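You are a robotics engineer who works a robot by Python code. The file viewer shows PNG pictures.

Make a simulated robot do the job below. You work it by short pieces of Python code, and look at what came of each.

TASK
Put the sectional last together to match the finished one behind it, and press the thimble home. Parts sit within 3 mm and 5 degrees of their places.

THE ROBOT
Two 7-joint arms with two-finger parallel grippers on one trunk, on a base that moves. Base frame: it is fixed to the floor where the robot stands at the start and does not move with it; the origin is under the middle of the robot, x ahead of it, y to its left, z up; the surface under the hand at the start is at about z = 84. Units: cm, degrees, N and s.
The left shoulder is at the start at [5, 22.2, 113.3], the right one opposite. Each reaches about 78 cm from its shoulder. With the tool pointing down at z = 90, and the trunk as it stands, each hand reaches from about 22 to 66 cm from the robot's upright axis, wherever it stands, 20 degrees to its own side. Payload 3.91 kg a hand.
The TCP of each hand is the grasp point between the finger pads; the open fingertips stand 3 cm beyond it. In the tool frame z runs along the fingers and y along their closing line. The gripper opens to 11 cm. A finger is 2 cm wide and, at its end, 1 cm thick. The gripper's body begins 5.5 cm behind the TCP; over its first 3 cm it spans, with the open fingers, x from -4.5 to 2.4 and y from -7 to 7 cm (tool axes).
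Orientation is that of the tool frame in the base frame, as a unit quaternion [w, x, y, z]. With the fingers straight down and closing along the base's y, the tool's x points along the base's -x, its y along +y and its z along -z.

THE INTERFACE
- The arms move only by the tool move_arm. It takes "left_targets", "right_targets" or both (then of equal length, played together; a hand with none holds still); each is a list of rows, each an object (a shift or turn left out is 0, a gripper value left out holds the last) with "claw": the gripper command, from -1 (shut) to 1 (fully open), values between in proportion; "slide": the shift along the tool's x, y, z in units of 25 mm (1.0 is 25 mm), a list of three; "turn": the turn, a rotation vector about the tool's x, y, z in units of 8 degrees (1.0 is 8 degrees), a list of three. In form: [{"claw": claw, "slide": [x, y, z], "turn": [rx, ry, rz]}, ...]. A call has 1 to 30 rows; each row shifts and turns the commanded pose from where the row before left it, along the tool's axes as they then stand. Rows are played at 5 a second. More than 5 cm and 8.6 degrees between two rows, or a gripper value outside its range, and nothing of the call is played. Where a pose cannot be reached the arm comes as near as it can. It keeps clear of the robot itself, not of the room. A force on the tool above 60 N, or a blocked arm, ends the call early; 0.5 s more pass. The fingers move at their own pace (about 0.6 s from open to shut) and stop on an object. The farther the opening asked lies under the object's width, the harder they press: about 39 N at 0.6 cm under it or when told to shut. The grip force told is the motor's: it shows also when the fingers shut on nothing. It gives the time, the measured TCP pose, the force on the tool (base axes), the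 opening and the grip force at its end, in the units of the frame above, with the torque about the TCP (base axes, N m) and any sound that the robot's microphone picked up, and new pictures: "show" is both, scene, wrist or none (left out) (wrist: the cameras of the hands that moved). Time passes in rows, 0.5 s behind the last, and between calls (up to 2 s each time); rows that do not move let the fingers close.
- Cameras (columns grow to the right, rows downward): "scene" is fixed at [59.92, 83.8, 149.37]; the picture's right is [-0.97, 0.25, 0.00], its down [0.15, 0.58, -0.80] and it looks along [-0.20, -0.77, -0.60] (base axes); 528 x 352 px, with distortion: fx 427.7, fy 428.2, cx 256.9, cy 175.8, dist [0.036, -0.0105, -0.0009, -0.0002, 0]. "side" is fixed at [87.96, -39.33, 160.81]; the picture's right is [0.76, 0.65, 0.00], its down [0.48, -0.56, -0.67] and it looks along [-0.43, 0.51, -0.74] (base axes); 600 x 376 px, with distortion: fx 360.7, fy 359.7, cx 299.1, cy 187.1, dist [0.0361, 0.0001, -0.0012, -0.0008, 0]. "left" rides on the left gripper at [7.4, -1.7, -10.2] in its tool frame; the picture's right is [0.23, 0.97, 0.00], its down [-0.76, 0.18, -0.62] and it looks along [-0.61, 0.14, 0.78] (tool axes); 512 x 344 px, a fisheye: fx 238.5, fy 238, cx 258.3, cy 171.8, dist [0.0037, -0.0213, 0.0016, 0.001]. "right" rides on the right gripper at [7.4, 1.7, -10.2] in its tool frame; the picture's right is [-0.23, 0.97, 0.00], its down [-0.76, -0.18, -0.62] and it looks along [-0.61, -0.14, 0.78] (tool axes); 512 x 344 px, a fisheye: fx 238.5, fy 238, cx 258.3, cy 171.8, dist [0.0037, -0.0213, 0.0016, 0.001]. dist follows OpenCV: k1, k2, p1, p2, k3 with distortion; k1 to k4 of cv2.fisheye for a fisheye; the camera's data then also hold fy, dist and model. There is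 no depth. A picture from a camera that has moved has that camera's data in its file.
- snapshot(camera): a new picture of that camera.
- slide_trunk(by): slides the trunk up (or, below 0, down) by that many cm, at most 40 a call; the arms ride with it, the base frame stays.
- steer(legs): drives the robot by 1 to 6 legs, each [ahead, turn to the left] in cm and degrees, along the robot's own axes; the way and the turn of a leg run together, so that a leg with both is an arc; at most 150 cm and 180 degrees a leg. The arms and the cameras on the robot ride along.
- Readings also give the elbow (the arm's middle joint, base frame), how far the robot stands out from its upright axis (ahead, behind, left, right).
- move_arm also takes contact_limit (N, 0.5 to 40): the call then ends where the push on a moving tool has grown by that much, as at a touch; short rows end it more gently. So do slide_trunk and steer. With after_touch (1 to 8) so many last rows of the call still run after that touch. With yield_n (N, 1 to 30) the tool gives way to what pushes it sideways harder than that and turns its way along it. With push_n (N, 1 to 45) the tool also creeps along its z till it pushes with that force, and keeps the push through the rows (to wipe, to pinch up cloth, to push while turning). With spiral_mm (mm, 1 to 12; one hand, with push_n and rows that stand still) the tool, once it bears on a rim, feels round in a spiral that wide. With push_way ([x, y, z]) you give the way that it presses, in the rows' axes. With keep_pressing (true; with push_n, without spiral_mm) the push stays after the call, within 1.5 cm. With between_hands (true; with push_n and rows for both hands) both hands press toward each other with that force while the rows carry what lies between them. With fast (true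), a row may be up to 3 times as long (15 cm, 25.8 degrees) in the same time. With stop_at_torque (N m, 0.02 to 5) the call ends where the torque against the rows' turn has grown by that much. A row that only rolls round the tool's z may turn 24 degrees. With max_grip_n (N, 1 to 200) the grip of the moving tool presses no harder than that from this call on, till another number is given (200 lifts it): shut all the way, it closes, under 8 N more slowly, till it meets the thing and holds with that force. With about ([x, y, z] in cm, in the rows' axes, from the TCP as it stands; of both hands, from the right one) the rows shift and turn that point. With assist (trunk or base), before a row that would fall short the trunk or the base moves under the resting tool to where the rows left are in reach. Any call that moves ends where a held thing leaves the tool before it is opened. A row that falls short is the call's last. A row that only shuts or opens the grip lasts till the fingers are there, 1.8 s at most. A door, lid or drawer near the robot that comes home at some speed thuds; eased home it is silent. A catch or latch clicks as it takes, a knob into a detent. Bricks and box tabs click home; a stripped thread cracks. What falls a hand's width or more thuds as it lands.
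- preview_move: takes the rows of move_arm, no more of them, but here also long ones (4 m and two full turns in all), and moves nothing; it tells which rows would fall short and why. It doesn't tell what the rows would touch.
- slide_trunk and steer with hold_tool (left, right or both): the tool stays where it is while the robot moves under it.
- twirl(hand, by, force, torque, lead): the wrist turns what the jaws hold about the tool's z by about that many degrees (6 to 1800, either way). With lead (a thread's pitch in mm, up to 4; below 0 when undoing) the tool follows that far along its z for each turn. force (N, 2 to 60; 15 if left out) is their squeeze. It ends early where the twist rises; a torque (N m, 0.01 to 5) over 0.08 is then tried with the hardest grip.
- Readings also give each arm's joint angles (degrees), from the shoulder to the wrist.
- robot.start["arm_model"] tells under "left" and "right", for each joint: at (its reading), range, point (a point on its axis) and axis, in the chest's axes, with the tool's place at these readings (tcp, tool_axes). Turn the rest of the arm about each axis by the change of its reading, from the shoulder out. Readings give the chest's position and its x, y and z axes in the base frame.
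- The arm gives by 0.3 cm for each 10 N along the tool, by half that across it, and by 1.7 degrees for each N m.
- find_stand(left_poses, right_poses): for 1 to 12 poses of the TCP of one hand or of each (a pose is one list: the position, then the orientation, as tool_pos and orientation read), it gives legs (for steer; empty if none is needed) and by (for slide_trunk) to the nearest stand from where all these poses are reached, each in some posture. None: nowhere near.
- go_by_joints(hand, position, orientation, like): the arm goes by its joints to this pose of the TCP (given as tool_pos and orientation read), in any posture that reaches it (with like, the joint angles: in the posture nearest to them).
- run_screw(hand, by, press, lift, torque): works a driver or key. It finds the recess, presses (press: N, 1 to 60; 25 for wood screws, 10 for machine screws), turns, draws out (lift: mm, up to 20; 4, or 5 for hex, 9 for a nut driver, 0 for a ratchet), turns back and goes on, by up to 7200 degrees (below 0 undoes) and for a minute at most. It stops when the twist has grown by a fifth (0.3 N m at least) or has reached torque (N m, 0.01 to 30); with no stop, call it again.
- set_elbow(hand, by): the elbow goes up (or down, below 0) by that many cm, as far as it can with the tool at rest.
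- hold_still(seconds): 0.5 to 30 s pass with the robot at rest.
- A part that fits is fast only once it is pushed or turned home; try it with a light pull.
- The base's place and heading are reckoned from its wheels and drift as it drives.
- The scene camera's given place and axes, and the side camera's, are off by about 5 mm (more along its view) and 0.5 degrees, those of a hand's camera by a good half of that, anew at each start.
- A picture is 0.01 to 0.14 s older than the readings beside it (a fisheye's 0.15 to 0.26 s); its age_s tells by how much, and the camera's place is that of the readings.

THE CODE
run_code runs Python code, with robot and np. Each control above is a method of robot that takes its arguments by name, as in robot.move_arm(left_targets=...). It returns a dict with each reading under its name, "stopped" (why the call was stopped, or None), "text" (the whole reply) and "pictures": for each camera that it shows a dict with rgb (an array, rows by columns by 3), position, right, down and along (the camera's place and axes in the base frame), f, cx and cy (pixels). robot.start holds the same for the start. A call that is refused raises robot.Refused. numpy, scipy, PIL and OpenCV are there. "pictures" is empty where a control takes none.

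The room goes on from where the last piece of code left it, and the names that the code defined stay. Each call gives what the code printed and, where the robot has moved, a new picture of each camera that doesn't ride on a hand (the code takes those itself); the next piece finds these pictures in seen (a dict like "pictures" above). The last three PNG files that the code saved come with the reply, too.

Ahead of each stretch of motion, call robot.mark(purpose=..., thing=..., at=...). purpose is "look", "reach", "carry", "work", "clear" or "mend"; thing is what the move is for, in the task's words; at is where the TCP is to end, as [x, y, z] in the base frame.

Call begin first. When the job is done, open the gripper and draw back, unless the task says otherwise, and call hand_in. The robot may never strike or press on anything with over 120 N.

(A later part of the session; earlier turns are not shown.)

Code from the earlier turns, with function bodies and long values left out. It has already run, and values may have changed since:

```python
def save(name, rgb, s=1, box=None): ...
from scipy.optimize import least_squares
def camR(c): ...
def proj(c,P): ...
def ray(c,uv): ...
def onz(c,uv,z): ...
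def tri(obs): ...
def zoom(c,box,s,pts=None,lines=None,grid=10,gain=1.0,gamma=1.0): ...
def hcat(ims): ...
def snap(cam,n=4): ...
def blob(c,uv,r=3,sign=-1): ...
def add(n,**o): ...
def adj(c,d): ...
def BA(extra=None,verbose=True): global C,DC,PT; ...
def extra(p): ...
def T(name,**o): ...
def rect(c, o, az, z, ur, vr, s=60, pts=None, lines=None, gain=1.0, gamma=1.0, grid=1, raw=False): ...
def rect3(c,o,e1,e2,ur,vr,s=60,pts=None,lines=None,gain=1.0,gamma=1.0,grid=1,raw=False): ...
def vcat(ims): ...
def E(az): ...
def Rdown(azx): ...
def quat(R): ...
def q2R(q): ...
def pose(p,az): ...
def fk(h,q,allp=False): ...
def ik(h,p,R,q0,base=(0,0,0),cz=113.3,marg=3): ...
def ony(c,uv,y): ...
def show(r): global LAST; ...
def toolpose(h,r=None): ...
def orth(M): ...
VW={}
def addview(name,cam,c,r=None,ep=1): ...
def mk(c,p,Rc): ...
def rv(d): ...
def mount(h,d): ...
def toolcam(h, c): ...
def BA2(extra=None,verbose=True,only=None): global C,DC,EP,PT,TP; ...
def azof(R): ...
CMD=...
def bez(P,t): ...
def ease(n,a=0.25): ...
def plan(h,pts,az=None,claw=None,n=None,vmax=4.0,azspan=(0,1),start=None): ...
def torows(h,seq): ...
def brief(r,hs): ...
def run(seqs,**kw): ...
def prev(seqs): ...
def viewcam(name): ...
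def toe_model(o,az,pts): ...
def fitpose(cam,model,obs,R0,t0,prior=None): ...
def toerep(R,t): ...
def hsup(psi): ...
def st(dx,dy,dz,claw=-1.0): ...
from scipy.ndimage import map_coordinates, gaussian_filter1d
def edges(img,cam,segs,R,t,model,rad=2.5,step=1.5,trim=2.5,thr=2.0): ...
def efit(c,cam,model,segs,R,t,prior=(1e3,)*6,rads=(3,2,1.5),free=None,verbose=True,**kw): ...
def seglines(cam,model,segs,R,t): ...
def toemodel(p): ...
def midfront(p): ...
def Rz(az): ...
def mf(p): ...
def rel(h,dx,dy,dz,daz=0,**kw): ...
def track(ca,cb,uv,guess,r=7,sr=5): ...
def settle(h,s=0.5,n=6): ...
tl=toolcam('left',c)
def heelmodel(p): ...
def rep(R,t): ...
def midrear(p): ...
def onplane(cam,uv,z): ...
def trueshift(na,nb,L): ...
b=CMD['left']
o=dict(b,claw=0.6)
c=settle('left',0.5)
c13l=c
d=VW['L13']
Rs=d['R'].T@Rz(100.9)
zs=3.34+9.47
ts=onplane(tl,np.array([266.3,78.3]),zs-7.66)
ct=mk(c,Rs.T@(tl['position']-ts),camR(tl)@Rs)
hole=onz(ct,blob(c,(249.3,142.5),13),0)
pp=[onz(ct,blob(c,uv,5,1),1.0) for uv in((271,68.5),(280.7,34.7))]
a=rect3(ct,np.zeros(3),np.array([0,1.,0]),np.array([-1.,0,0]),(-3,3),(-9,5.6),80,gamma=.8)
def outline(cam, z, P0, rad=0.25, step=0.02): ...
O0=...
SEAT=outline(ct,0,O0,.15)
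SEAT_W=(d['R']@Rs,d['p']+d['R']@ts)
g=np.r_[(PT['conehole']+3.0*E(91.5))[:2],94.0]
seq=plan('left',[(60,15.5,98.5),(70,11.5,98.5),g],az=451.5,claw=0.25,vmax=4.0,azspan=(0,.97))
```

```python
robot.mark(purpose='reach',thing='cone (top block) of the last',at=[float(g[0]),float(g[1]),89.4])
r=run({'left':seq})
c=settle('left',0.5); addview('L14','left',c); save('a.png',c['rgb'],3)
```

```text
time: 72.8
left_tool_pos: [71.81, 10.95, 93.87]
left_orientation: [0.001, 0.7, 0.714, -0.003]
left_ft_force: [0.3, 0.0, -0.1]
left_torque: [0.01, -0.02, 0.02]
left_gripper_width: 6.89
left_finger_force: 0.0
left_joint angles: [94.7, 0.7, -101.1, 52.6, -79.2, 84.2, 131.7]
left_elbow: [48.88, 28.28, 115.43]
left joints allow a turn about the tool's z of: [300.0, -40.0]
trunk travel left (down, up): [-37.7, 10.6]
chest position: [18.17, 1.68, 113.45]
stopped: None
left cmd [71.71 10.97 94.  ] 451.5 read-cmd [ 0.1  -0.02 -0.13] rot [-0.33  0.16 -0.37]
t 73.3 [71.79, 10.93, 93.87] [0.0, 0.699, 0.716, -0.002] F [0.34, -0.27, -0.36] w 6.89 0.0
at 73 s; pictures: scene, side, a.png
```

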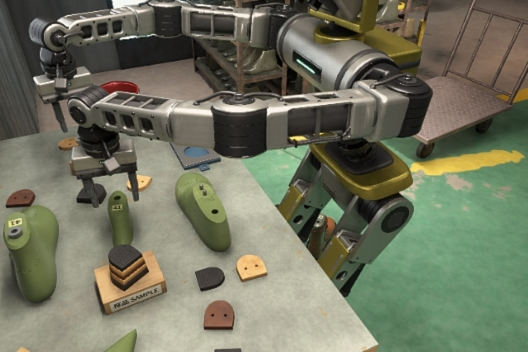

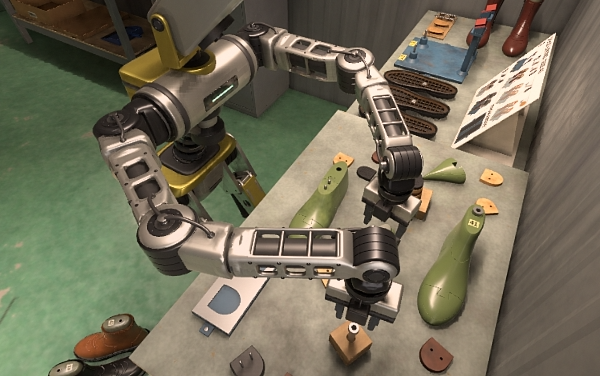

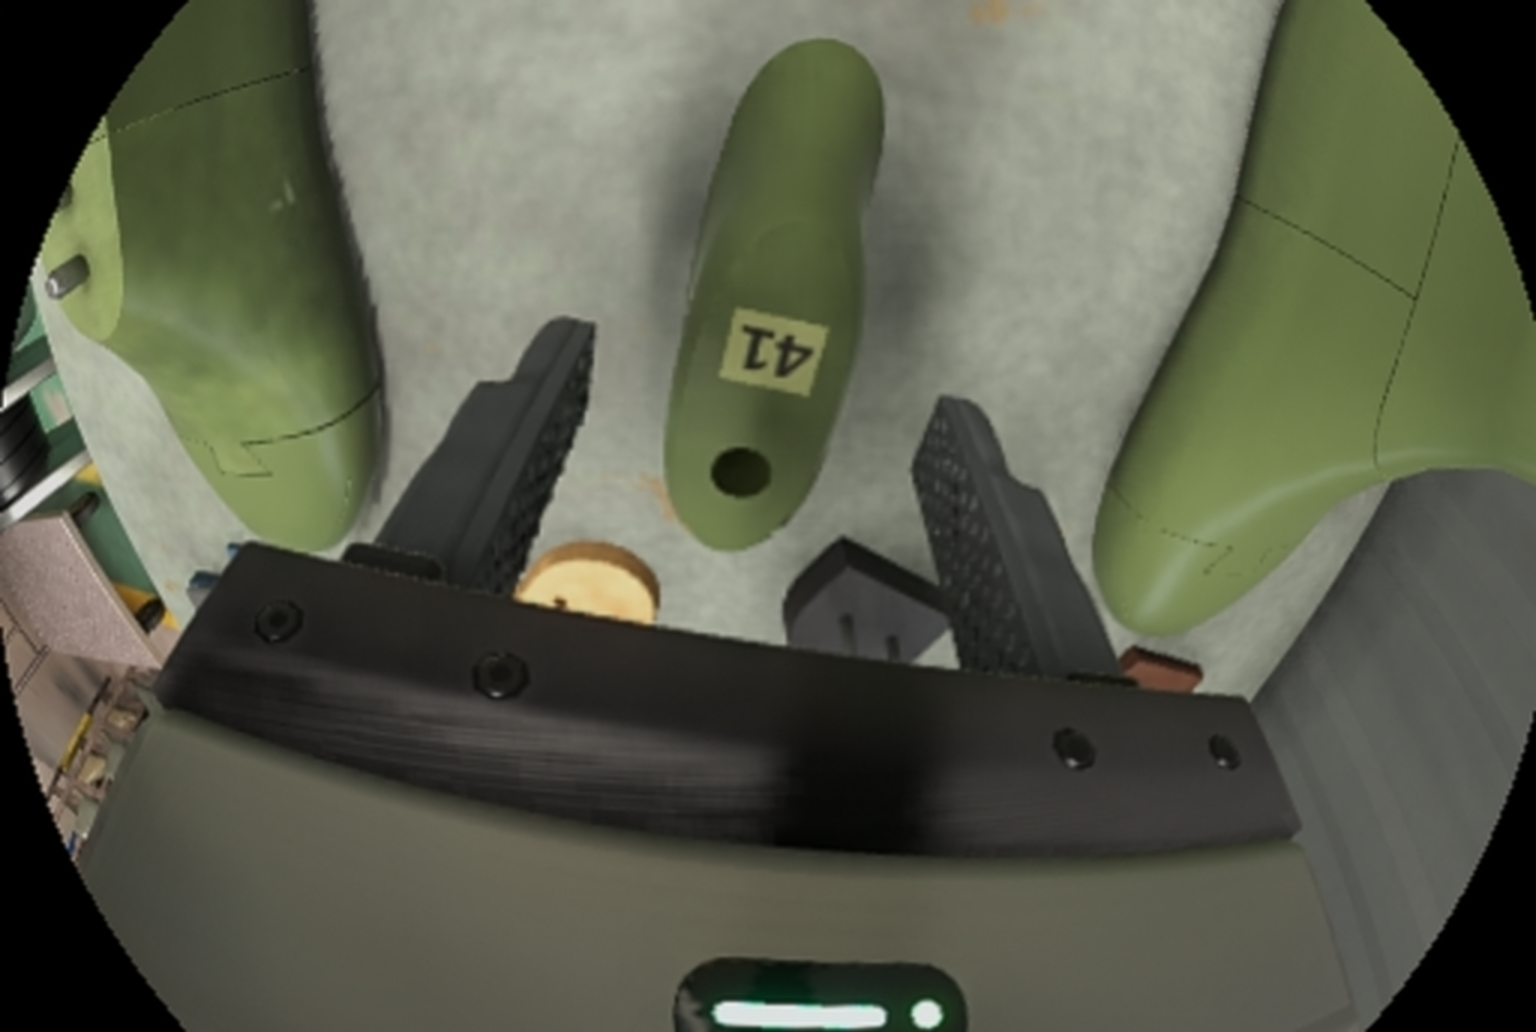

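```python
from scipy.interpolate import splprep,splev
c14l=c; d=VW['L14']
S_=SEAT.copy(); S_[3,1]=-2.15
tck,_=splprep(S_.T,s=0.004); SS=np.array(splev(np.linspace(0,1,200),tck)).T
def frontpoly(umax_m,umax_p,n=26):
    ok=((SS[:,1]<0)&(SS[:,0]<umax_m))|((SS[:,1]>=0)&(SS[:,0]<umax_p)); Q=SS[ok]; return Q[np.linspace(0,len(Q)-1,n).astype(int)]
FP=frontpoly(-2.5,-2.5)
def conemodel(p):
    H,rh,uh=p; m={'o%d'%i:(q[0],q[1],0) for i,q in enumerate(FP)}
    m.update({'h%d'%i:(uh+rh*np.cos(a),rh*np.sin(a),H) for i,a in enumerate(np.linspace(0,2*np.pi,17))}); return m
OSEG=[('o%d'%i,'o%d'%(i+1)) for i in range(len(FP)-1)]; HOSEG=[('h%d'%i,'h%d'%(i+1)) for i in range(16)]
Rc=d['R'].T@Rz(271.5); zt=d['p'][2]-84.0
hp=onplane(tl,blob(c,(247,157),13),zt-5.5); print(hp,zt)
tcn=hp-Rc@[4.93,0,5.5]
Rc,tcn,CM,ed=efit(c,tl,conemodel([5.5,.69,4.93]),OSEG+HOSEG,Rc,tcn,prior=(.05,.05,5,1,1,.1),free=(conemodel,[5.5,.69,4.93],[.1,.05,.01]),trim=.6,step=1,rads=(5,3,2,1.5),verbose=False); rep(Rc,tcn); print(CM['h0'],CM['h8'],len(ed))
cc=mk(c,Rc.T@(tl['position']-tcn),camR(tl)@Rc)
hcat([zoom(c,(212,5,305,190),6,lines=seglines(tl,CM,OSEG+HOSEG,Rc,tcn),gamma=.7),rect3(cc,np.zeros(3),np.array([0,1.,0]),np.array([-1.,0,0]),(-3,3),(-8,5.6),80,gamma=.7,lines=[np.c_[SS[:,1],-SS[:,0]]]),rect3(cc,np.array([0,0,5.5]),np.array([0,1.,0]),np.array([-1.,0,0]),(-3,3),(-8,5.6),80,gamma=.7)]).save('a.png')
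```

```text
[-2.74776856  0.09287281  4.39191423] 9.891914231560236
yaw 0.48 w [-0.0034 -0.0026 -1.    ] t [2.104 0.155 9.979]
(np.float64(5.6601126312754655), np.float64(0.0), np.float64(5.556241424688405)) (np.float64(4.20115290717523), np.float64(8.933551781021302e-17), np.float64(5.556241424688405)) 122
at 73 s; pictures: a.png
```

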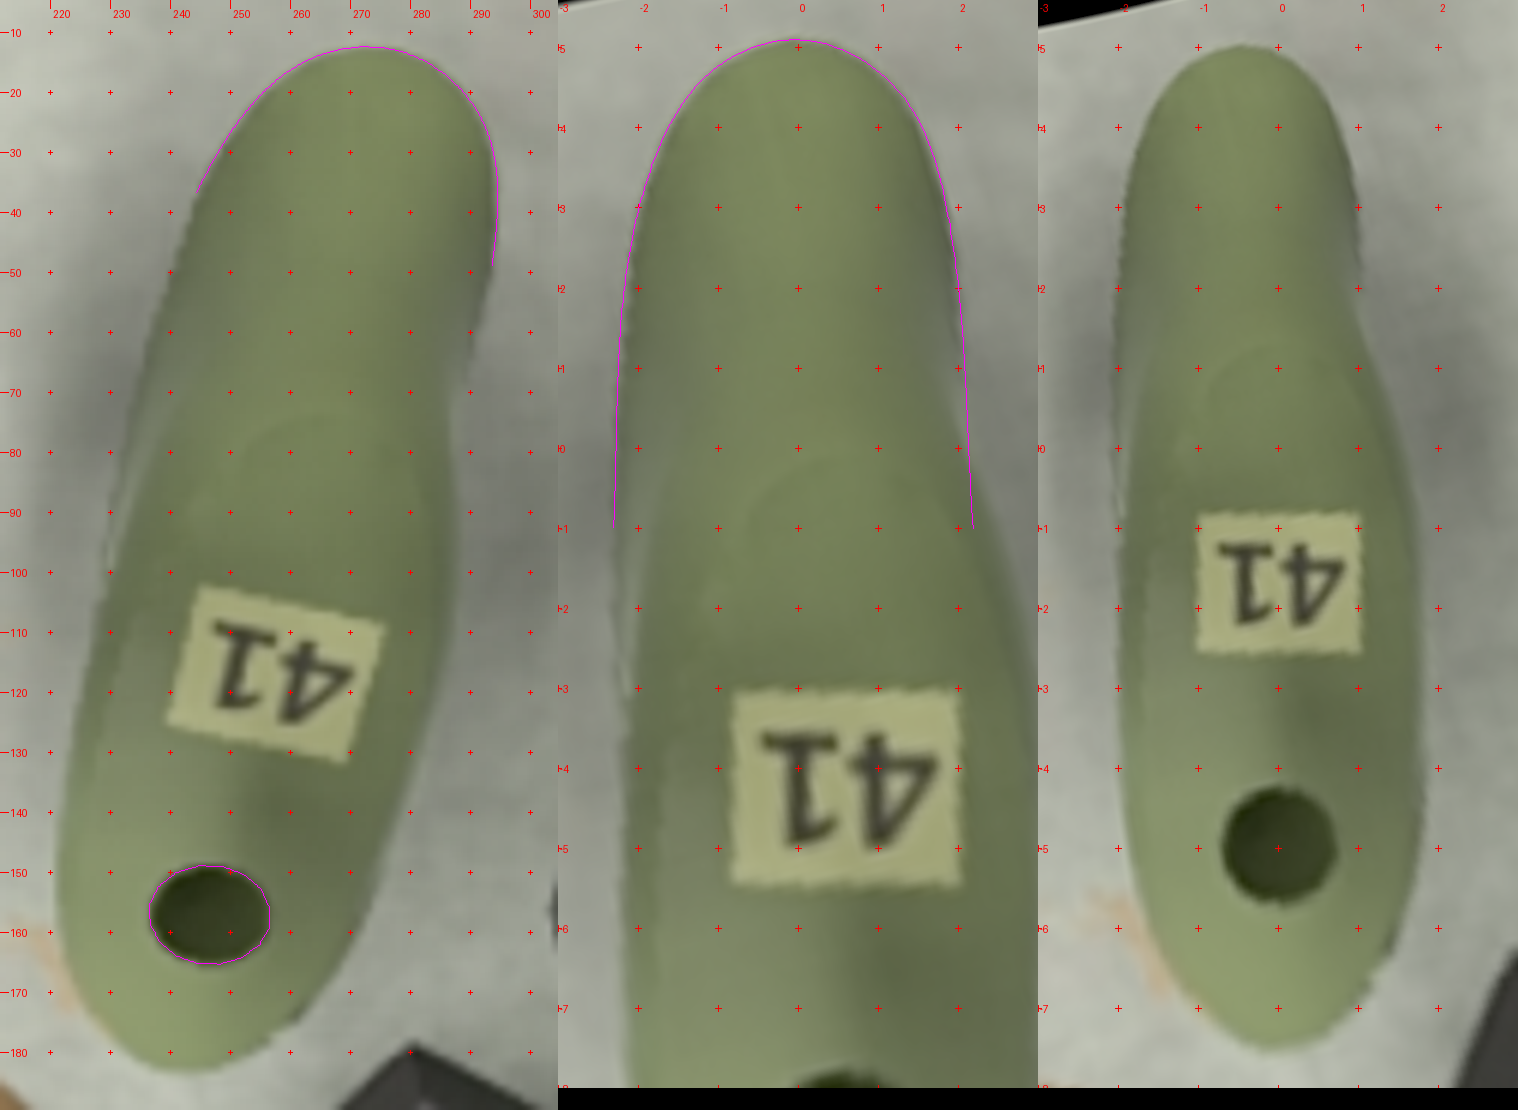

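```python
CM=conemodel([5.55,.72,4.93]); CM.update({'l0':(.85,-1.0,5.55),'l1':(.85,1.0,5.55),'l2':(2.55,1.0,5.55),'l3':(2.55,-1.0,5.55)})
LSEG=[('l0','l1'),('l1','l2'),('l2','l3'),('l3','l0')]
def lab(p):
    m=dict(CM); a,b,v0,v1=p; m.update({'l0':(a,v0,5.55),'l1':(a,v1,5.55),'l2':(b,v1,5.55),'l3':(b,v0,5.55)}); return m
_,_,CM,_=efit(c,tl,CM,LSEG,Rc,tcn,prior=(.001,)*6,free=(lab,[.83,2.55,-1,1.02],[.2]*4),trim=2,step=1)
seq=rel('left',0,0.07,4.45,daz=-0.48,vmax=1.8); seq+=[dict(seq[-1]),dict(seq[-1],claw=-0.15),dict(seq[-1],claw=-1.0)]
r=run({'left':seq})
c=snap('left',4); addview('L15','left',c)
R,t,m,ed=efit(c,tl,CM,OSEG+HOSEG+LSEG,rv([0,0,-.48])@Rc,np.array([2.1,.08,5.5]),prior=(2,2,5,1,1,.3),trim=.6,step=1,rads=(5,3,2,1.5),verbose=False); rep(R,t); Rc1,tc1=R,t
zoom(c,(150,0,370,240),5,lines=seglines(tl,CM,OSEG+HOSEG+LSEG,R,t),gamma=.7).save('a.png')
```

```text
edges {'l0/l1': (28, 0.0), 'l1/l2': (20, -0.0), 'l2/l3': (27, -0.0), 'l3/l0': (21, 0.0)} rms 0.12
free [ 0.804  2.517 -1.005  1.007]
time: 75.5
left_tool_pos: [71.88, 10.86, 89.36]
left_orientation: [0.0, 0.701, 0.714, -0.003]
left_ft_force: [-0.1, 0.1, 0.4]
left_mean force: [-0.13, -0.03, -0.12]
left_torque: [0.01, -0.02, -0.01]
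left_gripper_width: 4.09
left_finger_force: 38.9
left_joint angles: [90.2, -0.3, -102.9, 50.7, -81.2, 80.2, 131.0]
left_elbow: [48.75, 27.82, 113.02]
left joints allow a turn about the tool's z of: [300.0, -40.0]
trunk travel left (down, up): [-37.7, 10.6]
chest position: [18.17, 1.68, 113.45]
stopped: None
left cmd [71.78 10.97 89.55] 451.02 read-cmd [ 0.1  -0.11 -0.19] rot [-0.25  0.24  0.03]
yaw 0.5 w [-0.0042 -0.0037 -1.    ] t [2.151 0.061 5.515]
at 76 s; pictures: scene, side, a.png
```

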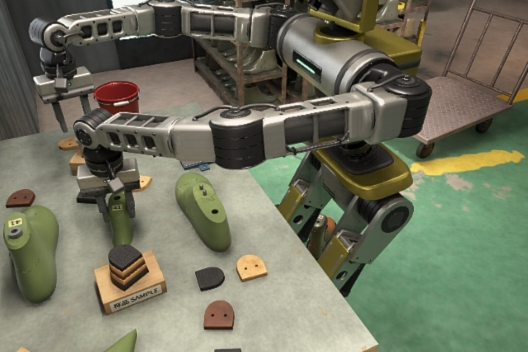

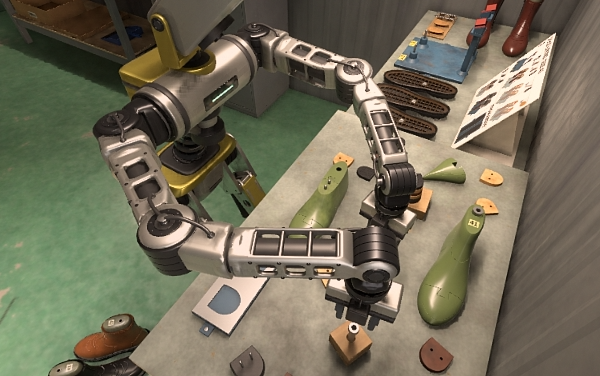

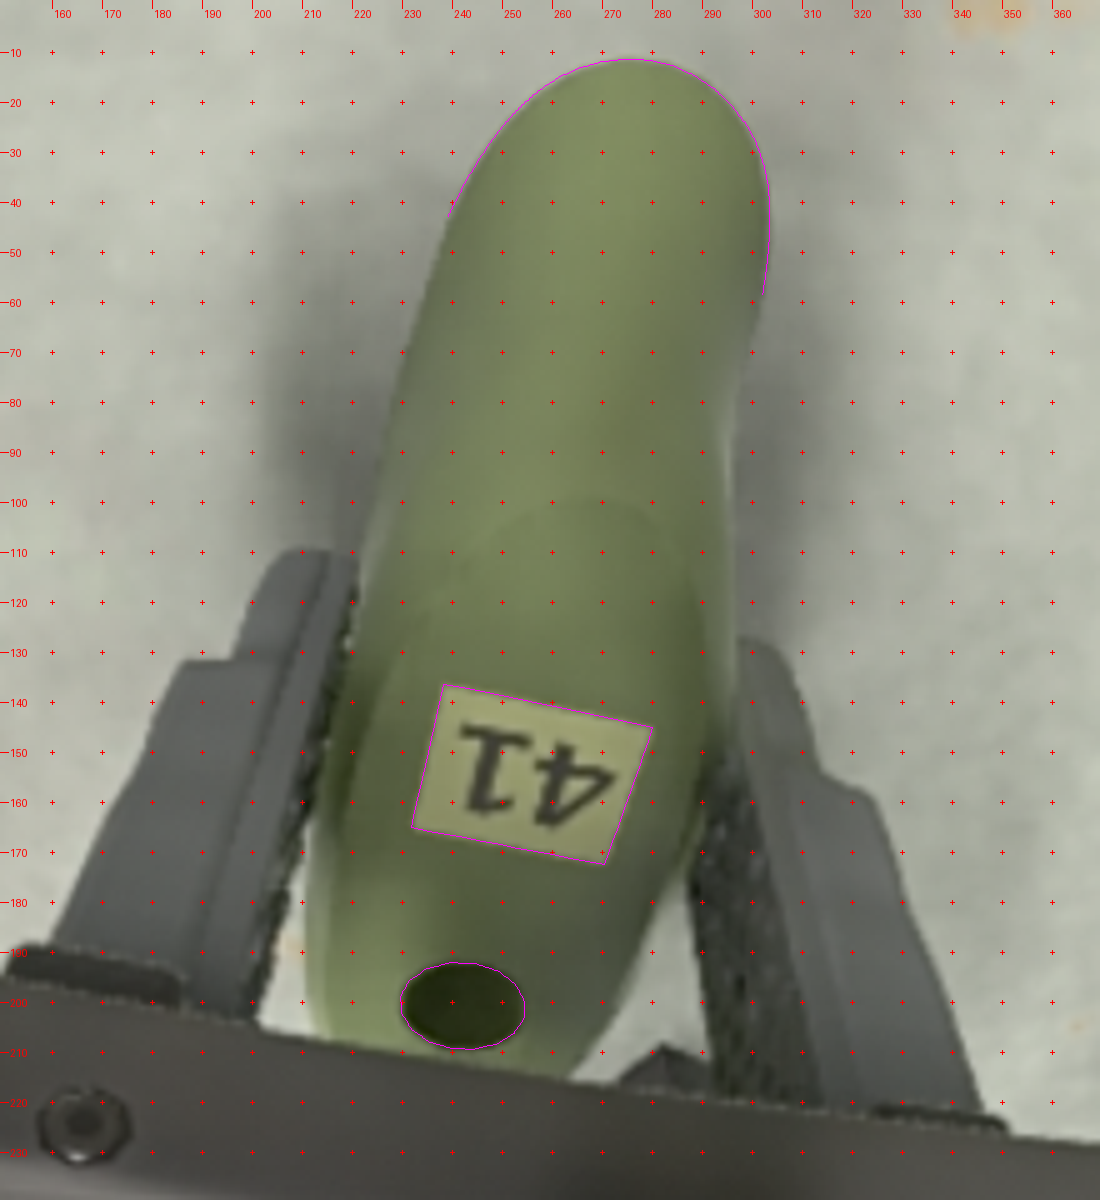

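```python
robot.mark(purpose='carry',thing='cone (top block) of the last',at=[53.1,17.3,97.2])
seq=rel('left',0,0,-2.5,vmax=1.2)
r=run({'left':seq})
c=settle('left',0.6,4)
R,t,m,ed=efit(c,tl,CM,OSEG+HOSEG+LSEG,Rc1,tc1,prior=(2,2,5,1,1,.3),trim=.6,step=1,rads=(3,2,1.5),verbose=False); rep(R,t); Rc2,tc2=R,t
zoom(c,(150,0,370,240),4,lines=seglines(tl,CM,OSEG+HOSEG+LSEG,R,t),gamma=.7).save('a.png')
hv=np.r_[(SEAT_W[1]+(t[0]+0.6)*E(100.9)-t[1]*E(190.9))[:2],98.75]; print(hv)
p=CMD['left']['p']
seq=plan('left',[p+[0,0,7.5],(66,13,100.5),(57,17,99.5),hv],az=281.4,vmax=3.0,azspan=(0.06,.97)); print(len(seq)); prev({'left':seq})
print([(s['p'].round(1).tolist(),round(s['az'])) for s in seq])
```

```text
time: 76.5
left_tool_pos: [71.7, 10.88, 91.99]
left_orientation: [0.0, 0.701, 0.713, -0.003]
left_ft_force: [0.7, -0.6, -1.2]
left_torque: [-0.03, 0.02, -0.01]
left_gripper_width: 4.09
left_finger_force: 39.4
left_joint angles: [92.8, 0.4, -101.8, 52.0, -80.2, 82.5, 131.5]
left_elbow: [48.63, 28.18, 114.65]
left joints allow a turn about the tool's z of: [300.0, -40.0]
trunk travel left (down, up): [-37.7, 10.6]
chest position: [18.18, 1.68, 113.45]
stopped: None
left cmd [71.78 10.97 92.05] 451.02 read-cmd [-0.08 -0.09 -0.06] rot [-0.25  0.24 -0.05]
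t 77.1 [71.73, 10.91, 91.99] [0.0, 0.701, 0.714, -0.003] F [0.42, 0.32, -2.13] w 4.09 39.0
yaw 0.46 w [-0.0043 -0.0047 -1.    ] t [2.153 0.065 5.515]
[53.03778015 17.86185721 98.75      ]
28
every row is in reach
[([71.8, 11.0, 92.3], 451), ([71.8, 11.0, 92.7], 451), ([71.7, 11.0, 93.2], 451), ([71.6, 11.0, 93.9], 448), ([71.4, 11.1, 94.7], 442), ([71.1, 11.2, 95.6], 434), ([70.6, 11.4, 96.5], 426), ([69.9, 11.7, 97.3], 418), ([69.1, 12.0, 97.9], 410), ([68.2, 12.3, 98.4], 402), ([67.3, 12.7, 98.8], 393), ([66.4, 13.0, 99.1], 385), ([65.4, 13.4, 99.3], 377), ([64.4, 13.8, 99.4], 369), ([63.4, 14.2, 99.5], 361), ([62.4, 14.6, 99.6], 353), ([61.5, 15.0, 99.6], 345), ([60.5, 15.3, 99.6], 337), ([59.5, 15.7, 99.5], 328), ([58.5, 16.1, 99.5], 320), ([57.5, 16.4, 99.4], 312), ([56.5, 16.8, 99.3], 304), ([55.6, 17.1, 99.2], 296), ([54.8, 17.4, 99.0], 290), ([54.1, 17.6, 98.9], 285), ([53.6, 17.7, 98.9], 281), ([53.3, 17.8, 98.8], 281), ([53.0, 17.9, 98.8], 281)]
at 77 s; pictures: scene, side, a.png
```

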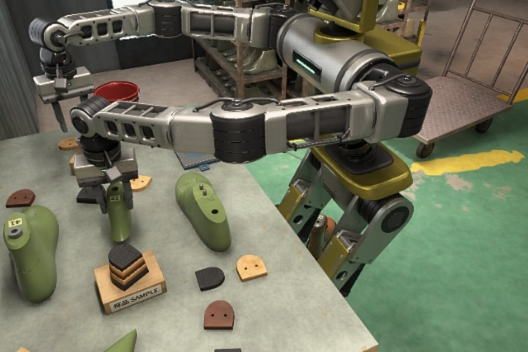

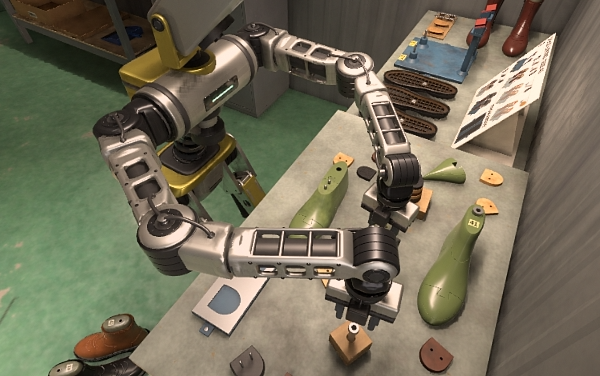

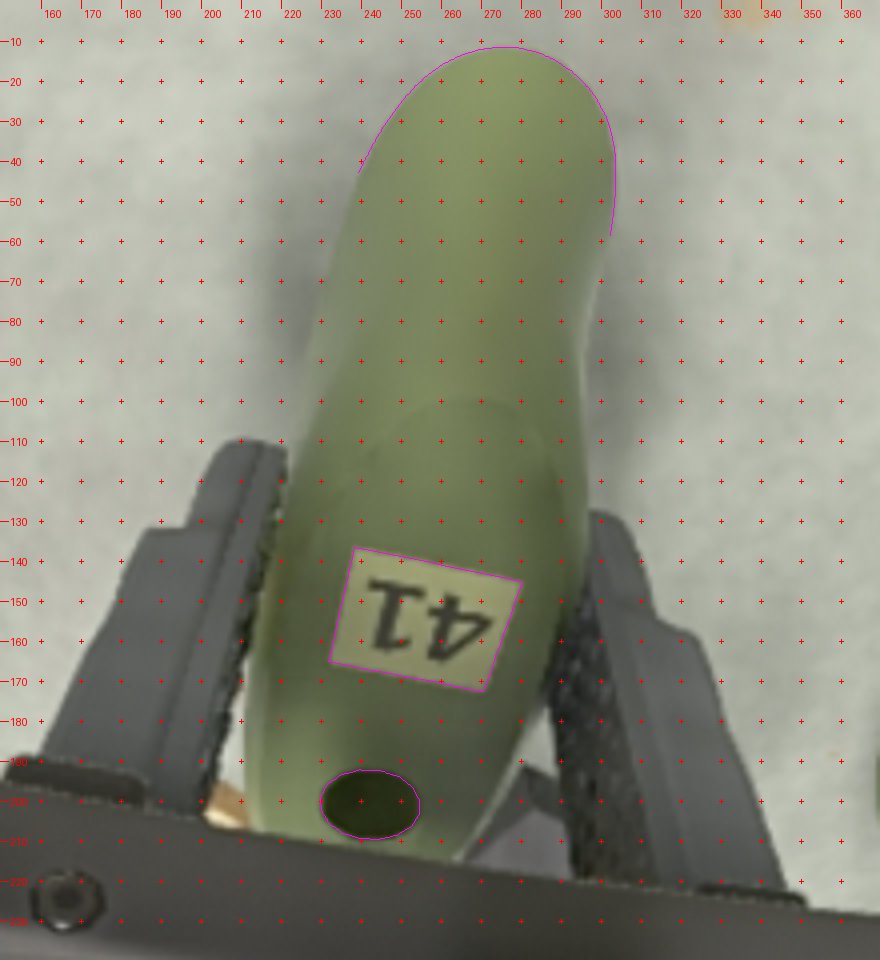

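```python
r=run({'left':seq})
c=settle('left',0.6,6); addview('L16','left',c); save('a.png',c['rgb'],3)
```

```text
time: 83.0
left_tool_pos: [53.03, 17.84, 98.64]
left_orientation: [0.0, 0.774, -0.633, -0.003]
left_ft_force: [-0.3, -0.4, -1.2]
left_torque: [-0.04, 0.02, -0.03]
left_gripper_width: 4.09
left_finger_force: 39.3
left_joint angles: [98.4, 34.9, -91.3, 115.1, -82.1, 90.5, -8.6]
left_elbow: [41.48, 44.24, 117.38]
left joints allow a turn about the tool's z of: [160.0, -180.0]
trunk travel left (down, up): [-37.7, 10.6]
chest position: [18.33, 1.66, 113.63]
stopped: None
left cmd [53.04 17.86 98.75] 281.4 read-cmd [-0.01 -0.02 -0.11] rot [0.22 0.27 0.05]
t 83.6 [53.03, 17.84, 98.67] [0.0, 0.774, -0.633, -0.003] F [-0.21, 0.2, -1.87] w 4.09 39.0
at 84 s; pictures: scene, side, a.png
```

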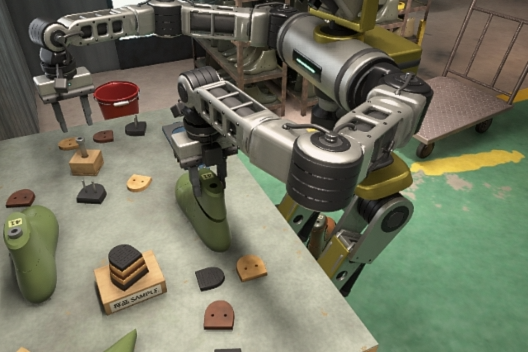

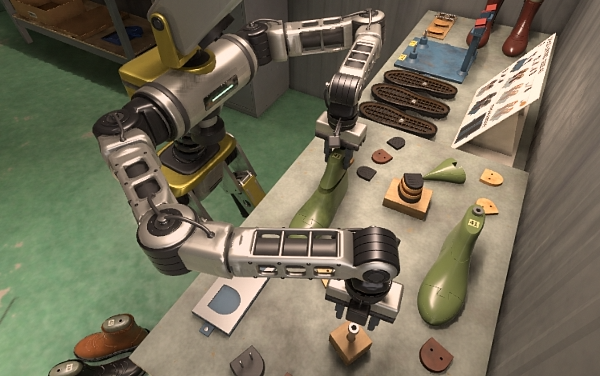

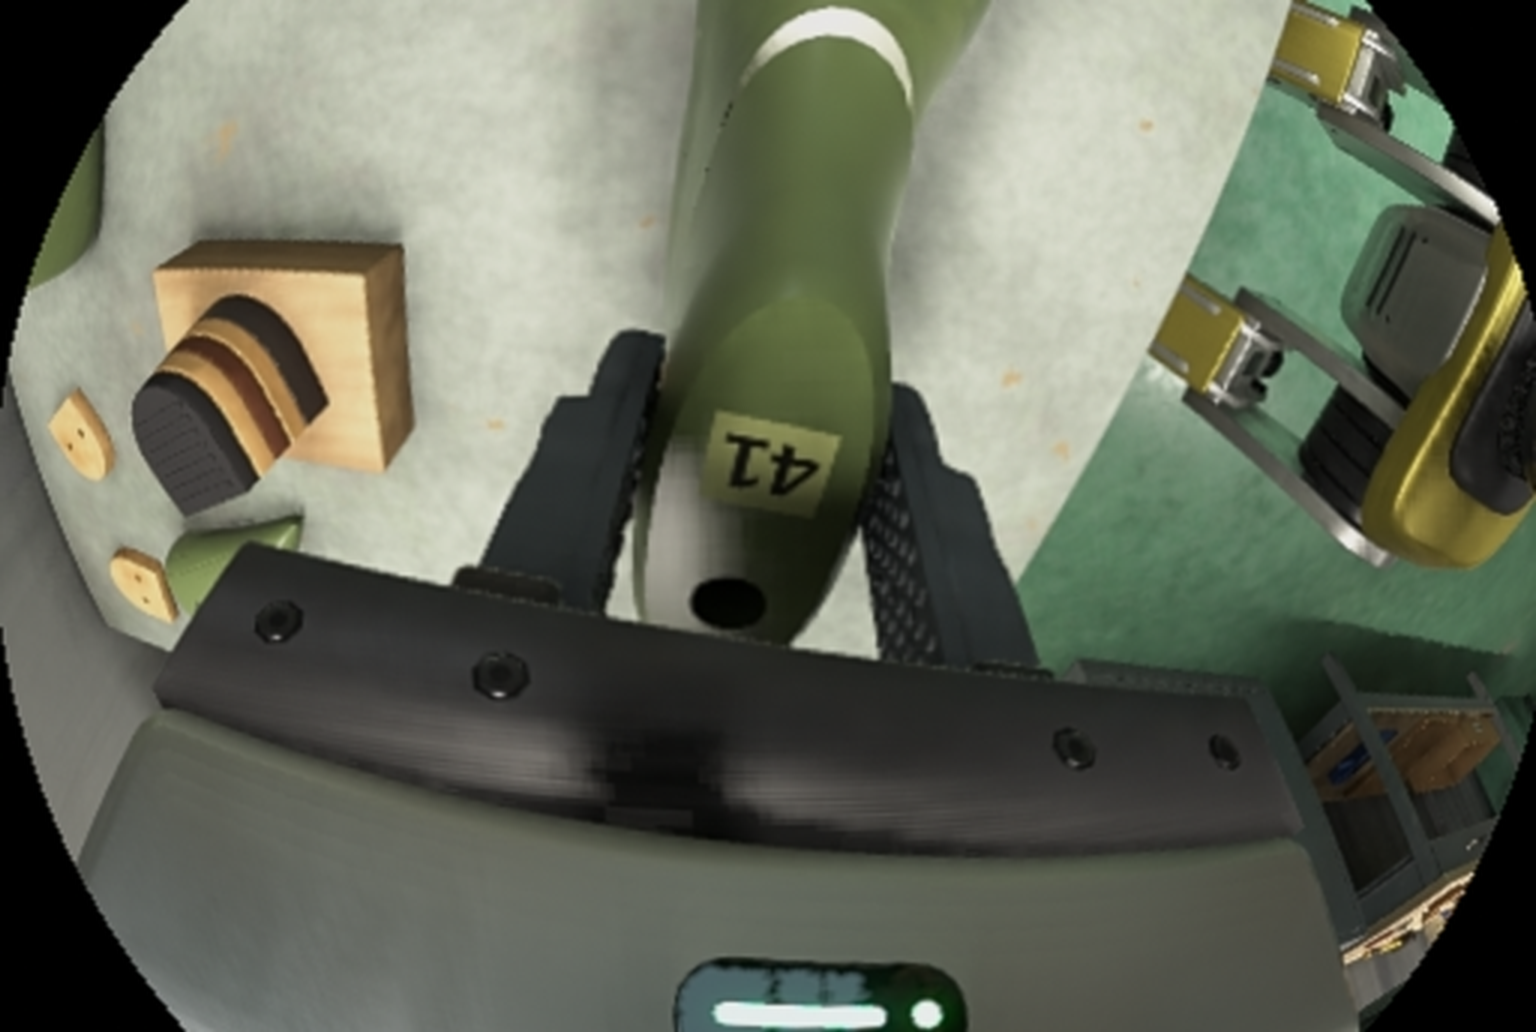

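```python
c16=c; d=VW['L16']
Rk,tk,m,ed=efit(c,tl,CM,OSEG[3:-4]+HOSEG+LSEG,Rc2,tc2,prior=(.3,.3,1,1,1,.05),trim=.6,step=1,rads=(2,1.5),verbose=False); rep(Rk,tk)
# camera motion since L13, from static marks
va,vb=viewcam('L13'),viewcam('L16'); Pw=[];uvb=[]
for uv,z in [((66,49),84.05),((391,44),84.05),((342,133),84.05),((359,158),84.05),((127,87),84.05),((43,96),87.5),((113,98),87.5),((212,79),84.05),((19,152),84.8),((42,203),84.8),((387,100),84.05)]:
    P=onz(va,np.array(uv,float),z); gq=proj(vb,P)[0]; u2,sc=track(c13l,c,uv,gq,r=6,sr=4)
    if sc>.88: Pw.append(P);uvb.append(u2)
def f(x):
    cc=mk(vb,vb['position']+x[:3],camR(vb)@rv(x[3:]).T); return np.r_[(proj(cc,Pw)-np.array(uvb)).ravel()/.3,x/[.15,.15,.15,.12,.12,.2]]
s=least_squares(f,np.zeros(6),loss='soft_l1'); print(len(Pw),s.x.round(3),(s.fun[:-6]*.3).round(1))
Rt_=rv(s.x[3:])@d['R']; pt_=vb['position']+s.x[:3]+rv(s.x[3:])@(d['p']-vb['position'])
Rs2=Rt_.T@SEAT_W[0]; ts2=Rt_.T@(SEAT_W[1]-pt_); rep(Rs2,ts2)
Rs3,ts3,m,ed=efit(c,tl,CM,OSEG[4:-6],Rs2,ts2,prior=(.01,.01,.1,1,1,.02),trim=.6,step=1,rads=(2.5,1.5),verbose=False); rep(Rs3,ts3); print(len(ed))
for nm,q in(('pinF',(-3,0,0)),('pinR',(-.92,0,0)),('hole',(4.93,0,0))):
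    print(nm,'marks',(Rs2@(q+np.array([0,0,1.]))+ts2-(Rk@q+tk)).round(3),'edge',(Rs3@(q+np.array([0,0,1.]))+ts3-(Rk@q+tk)).round(3))
zoom(c,(228,0,320,65),14,lines=seglines(tl,CM,OSEG,Rk,tk)+seglines(tl,CM,OSEG,Rs3,ts3),gamma=.9).save('a.png')
```

```text
yaw 0.39 w [-0.0038 -0.0073 -1.    ] t [2.15  0.076 5.525]
9 [ 0.009  0.119 -0.12  -0.008  0.017  0.024] [ 0.  -0.1 -0.   0.  -0.1  0.  -0.  -0.  -0.   0.   0.1 -0.   0.1 -0.
  0.1  0.  -0.1  0. ]
yaw 0.56 w [-0.0049  0.0045 -1.    ] t [2.842 0.109 7.038]
yaw 0.57 w [-0.0049  0.0045 -1.    ] t [2.861 0.12  7.039]
41
pinF marks [0.687 0.047 0.51 ] edge [0.706 0.058 0.511]
pinR marks [0.687 0.04  0.512] edge [0.706 0.052 0.513]
hole marks [0.687 0.022 0.518] edge [0.706 0.034 0.519]
at 84 s; pictures: a.png
```

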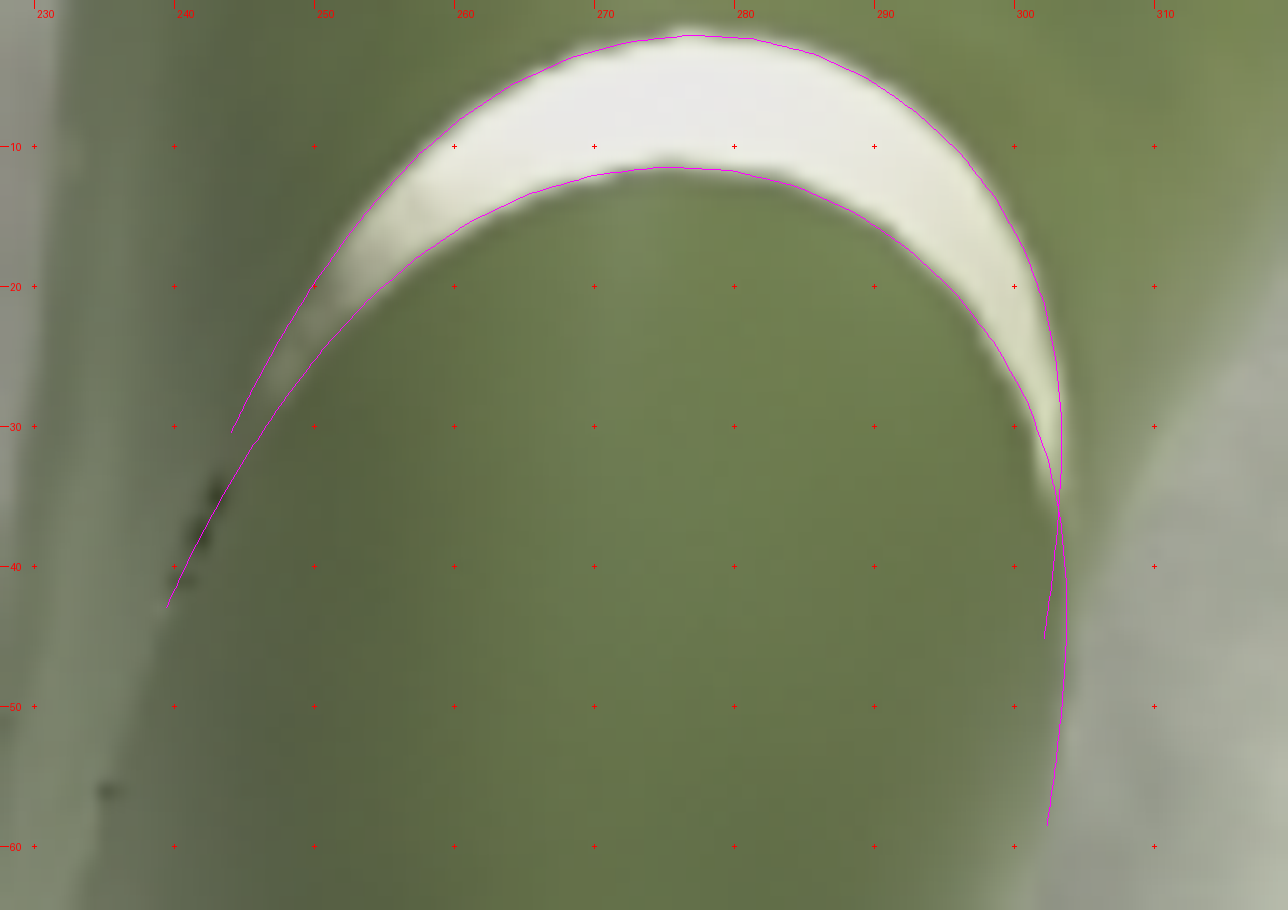

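```python
s1=rel('left',0.73,0.05,0.15,daz=-0.1,n=2); s1+=[dict(s1[-1])]; b=s1[-1]
seq=s1+[dict(b,p=b['p']-[0,0,dz]) for dz in [.15,.3,.45,.6,.8,1.0,1.2,1.35,1.5]]
seq+=[dict(seq[-1])]*3
r=run({'left':seq},contact_limit=6)
c=snap('left',4); addview('L17','left',c); save('a.png',c['rgb'],3)
```

```text
time: 86.8
left_tool_pos: [53.22, 17.09, 97.2]
left_orientation: [-0.004, 0.771, -0.636, 0.0]
left_ft_force: [-0.6, 0.0, -0.3]
left_torque: [0.09, 0.0, -0.01]
left_gripper_width: 4.09
left_finger_force: 38.6
left_joint angles: [96.9, 33.6, -92.3, 115.2, -84.5, 89.1, -7.7]
left_elbow: [41.84, 43.54, 116.55]
left joints allow a turn about the tool's z of: [160.0, -180.0]
trunk travel left (down, up): [-37.8, 10.5]
chest position: [18.32, 1.64, 113.63]
stopped in row 13 (left hand): the force on the tool changed by as much as was asked; the commanded pose now lies on the row's line, as far along as the tool got
stopped: stopped in row 13 (left hand): the force on the tool changed by as much as was asked; the commanded pose now lies on the row's line, as far along as the tool got
left cmd [53.13 17.14 97.1 ] 281.3 read-cmd [ 0.09 -0.05  0.1 ] rot [ 0.35 -0.29 -0.34]
at 87 s; pictures: scene, side, a.png
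```

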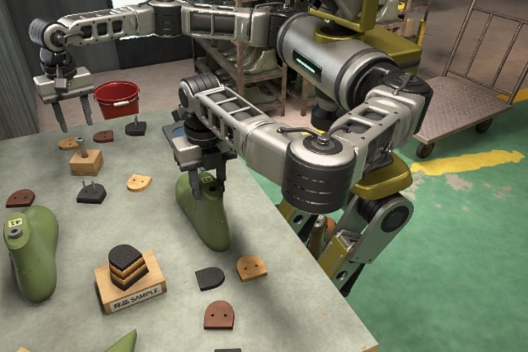

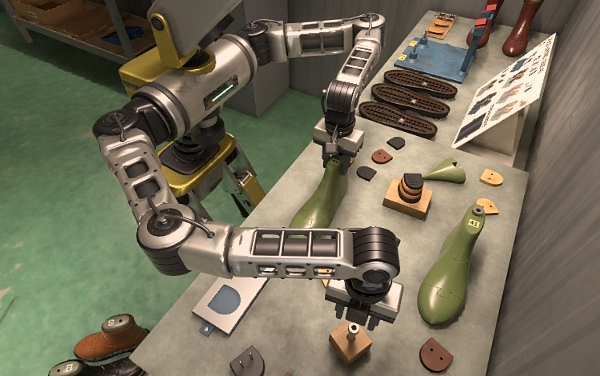

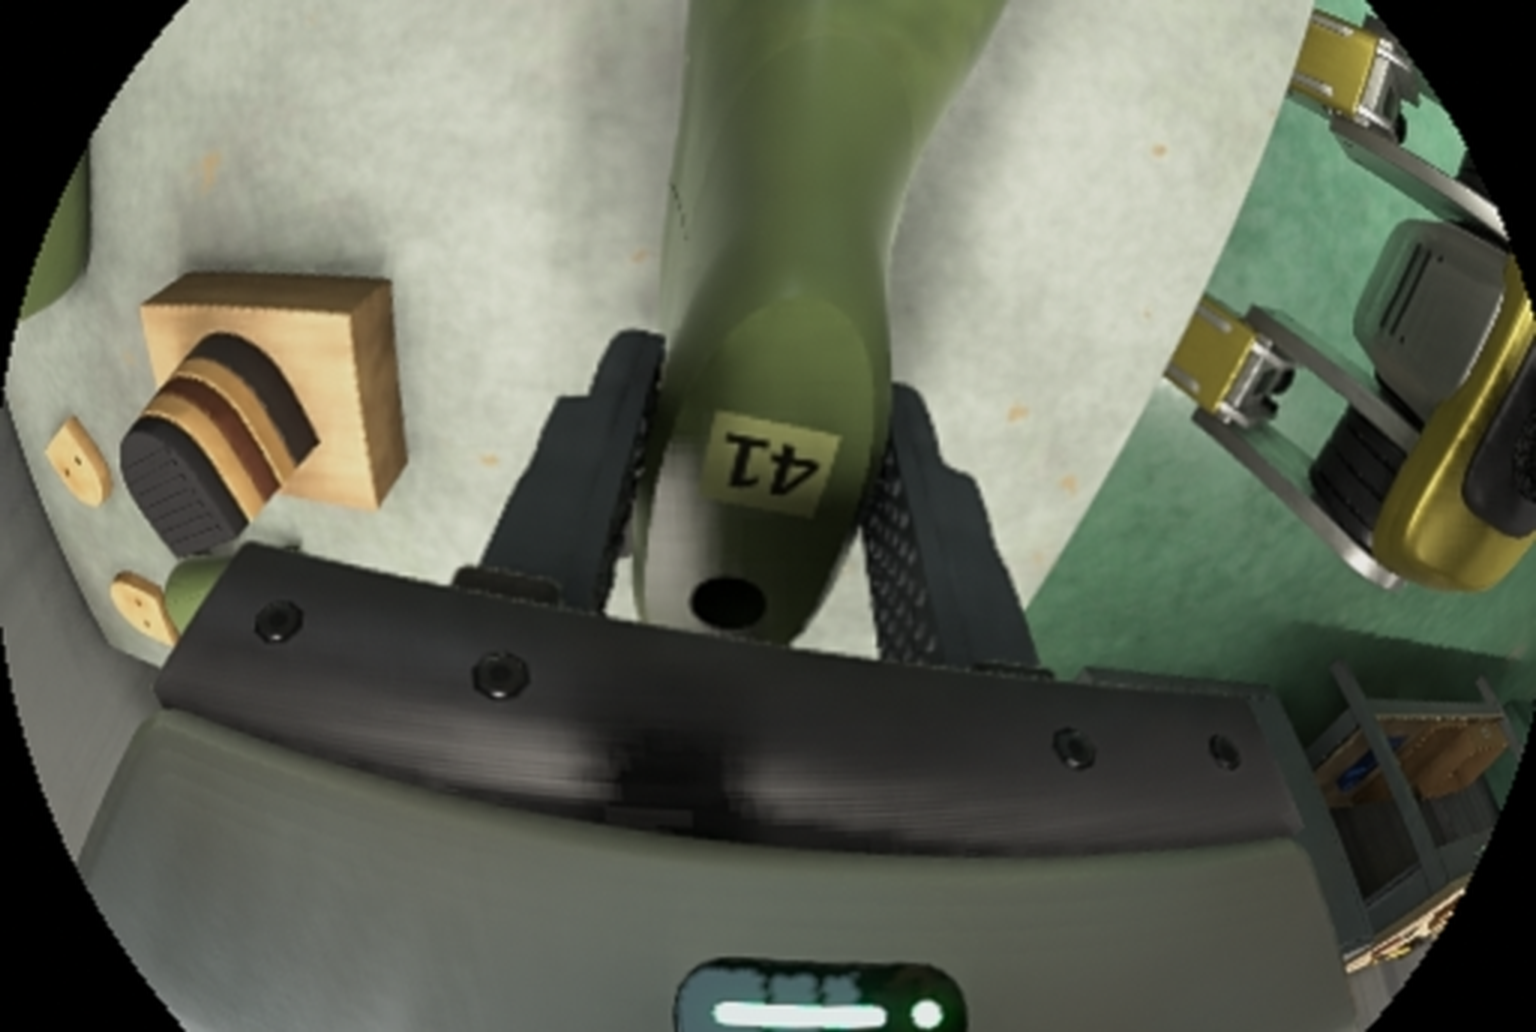

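```python
CMD['left']['p']=np.array([53.15,17.12,97.22])
b=CMD['left']; o=dict(b,claw=0.35)
seq=[o]+plan('left',[b['p']+[0,0,9],(48,30,108),(41,45,108)],az=255,start=o,vmax=4.2,azspan=(.25,1))
print([(s['p'].round(1).tolist(),round(s['az'])) for s in seq]); prev({'left':seq})
robot.mark(purpose='clear',thing='cone (top block) of the last',at=[41,45,108])
r=run({'left':seq})
c=settle('right',0.5,6); addview('R20','right',c); save('a.png',c['rgb'],3)
```

```text
[([53.2, 17.1, 97.2], 281), ([53.1, 17.2, 98.5], 281), ([52.8, 18.1, 101.0], 281), ([51.7, 20.6, 103.7], 281), ([50.4, 23.8, 105.4], 278), ([48.9, 27.3, 106.5], 274), ([47.4, 30.8, 107.2], 271), ([45.9, 34.3, 107.6], 267), ([44.3, 37.8, 107.8], 263), ([42.7, 41.4, 108.0], 259), ([41.5, 43.8, 108.0], 256), ([41.0, 45.0, 108.0], 255)]
every row is in reach
time: 89.9
left_tool_pos: [41.13, 44.86, 108.2]
left_orientation: [0.002, -0.608, 0.794, -0.001]
left_ft_force: [-1.1, -0.3, 1.1]
left_torque: [0.01, 0.02, 0.0]
left_gripper_width: 7.41
left_finger_force: 0.0
left_joint angles: [104.2, 87.9, -75.8, 119.8, -74.6, 114.0, -80.2]
left_elbow: [16.66, 54.12, 114.93]
left joints allow a turn about the tool's z of: [90.0, -250.0]
trunk travel left (down, up): [-37.8, 10.5]
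chest position: [18.27, 1.75, 113.57]
stopped: None
left cmd [ 41.  45. 108.] 255.0 read-cmd [ 0.13 -0.14  0.2 ] rot [ 0.05 -0.25 -0.11]
t 90.4 [79.9, -12.71, 99.44] [0.001, 0.575, 0.818, -0.001] F [-0.32, -0.18, -0.22] w 4.68 0.0
at 90 s; pictures: scene, side, a.png
```

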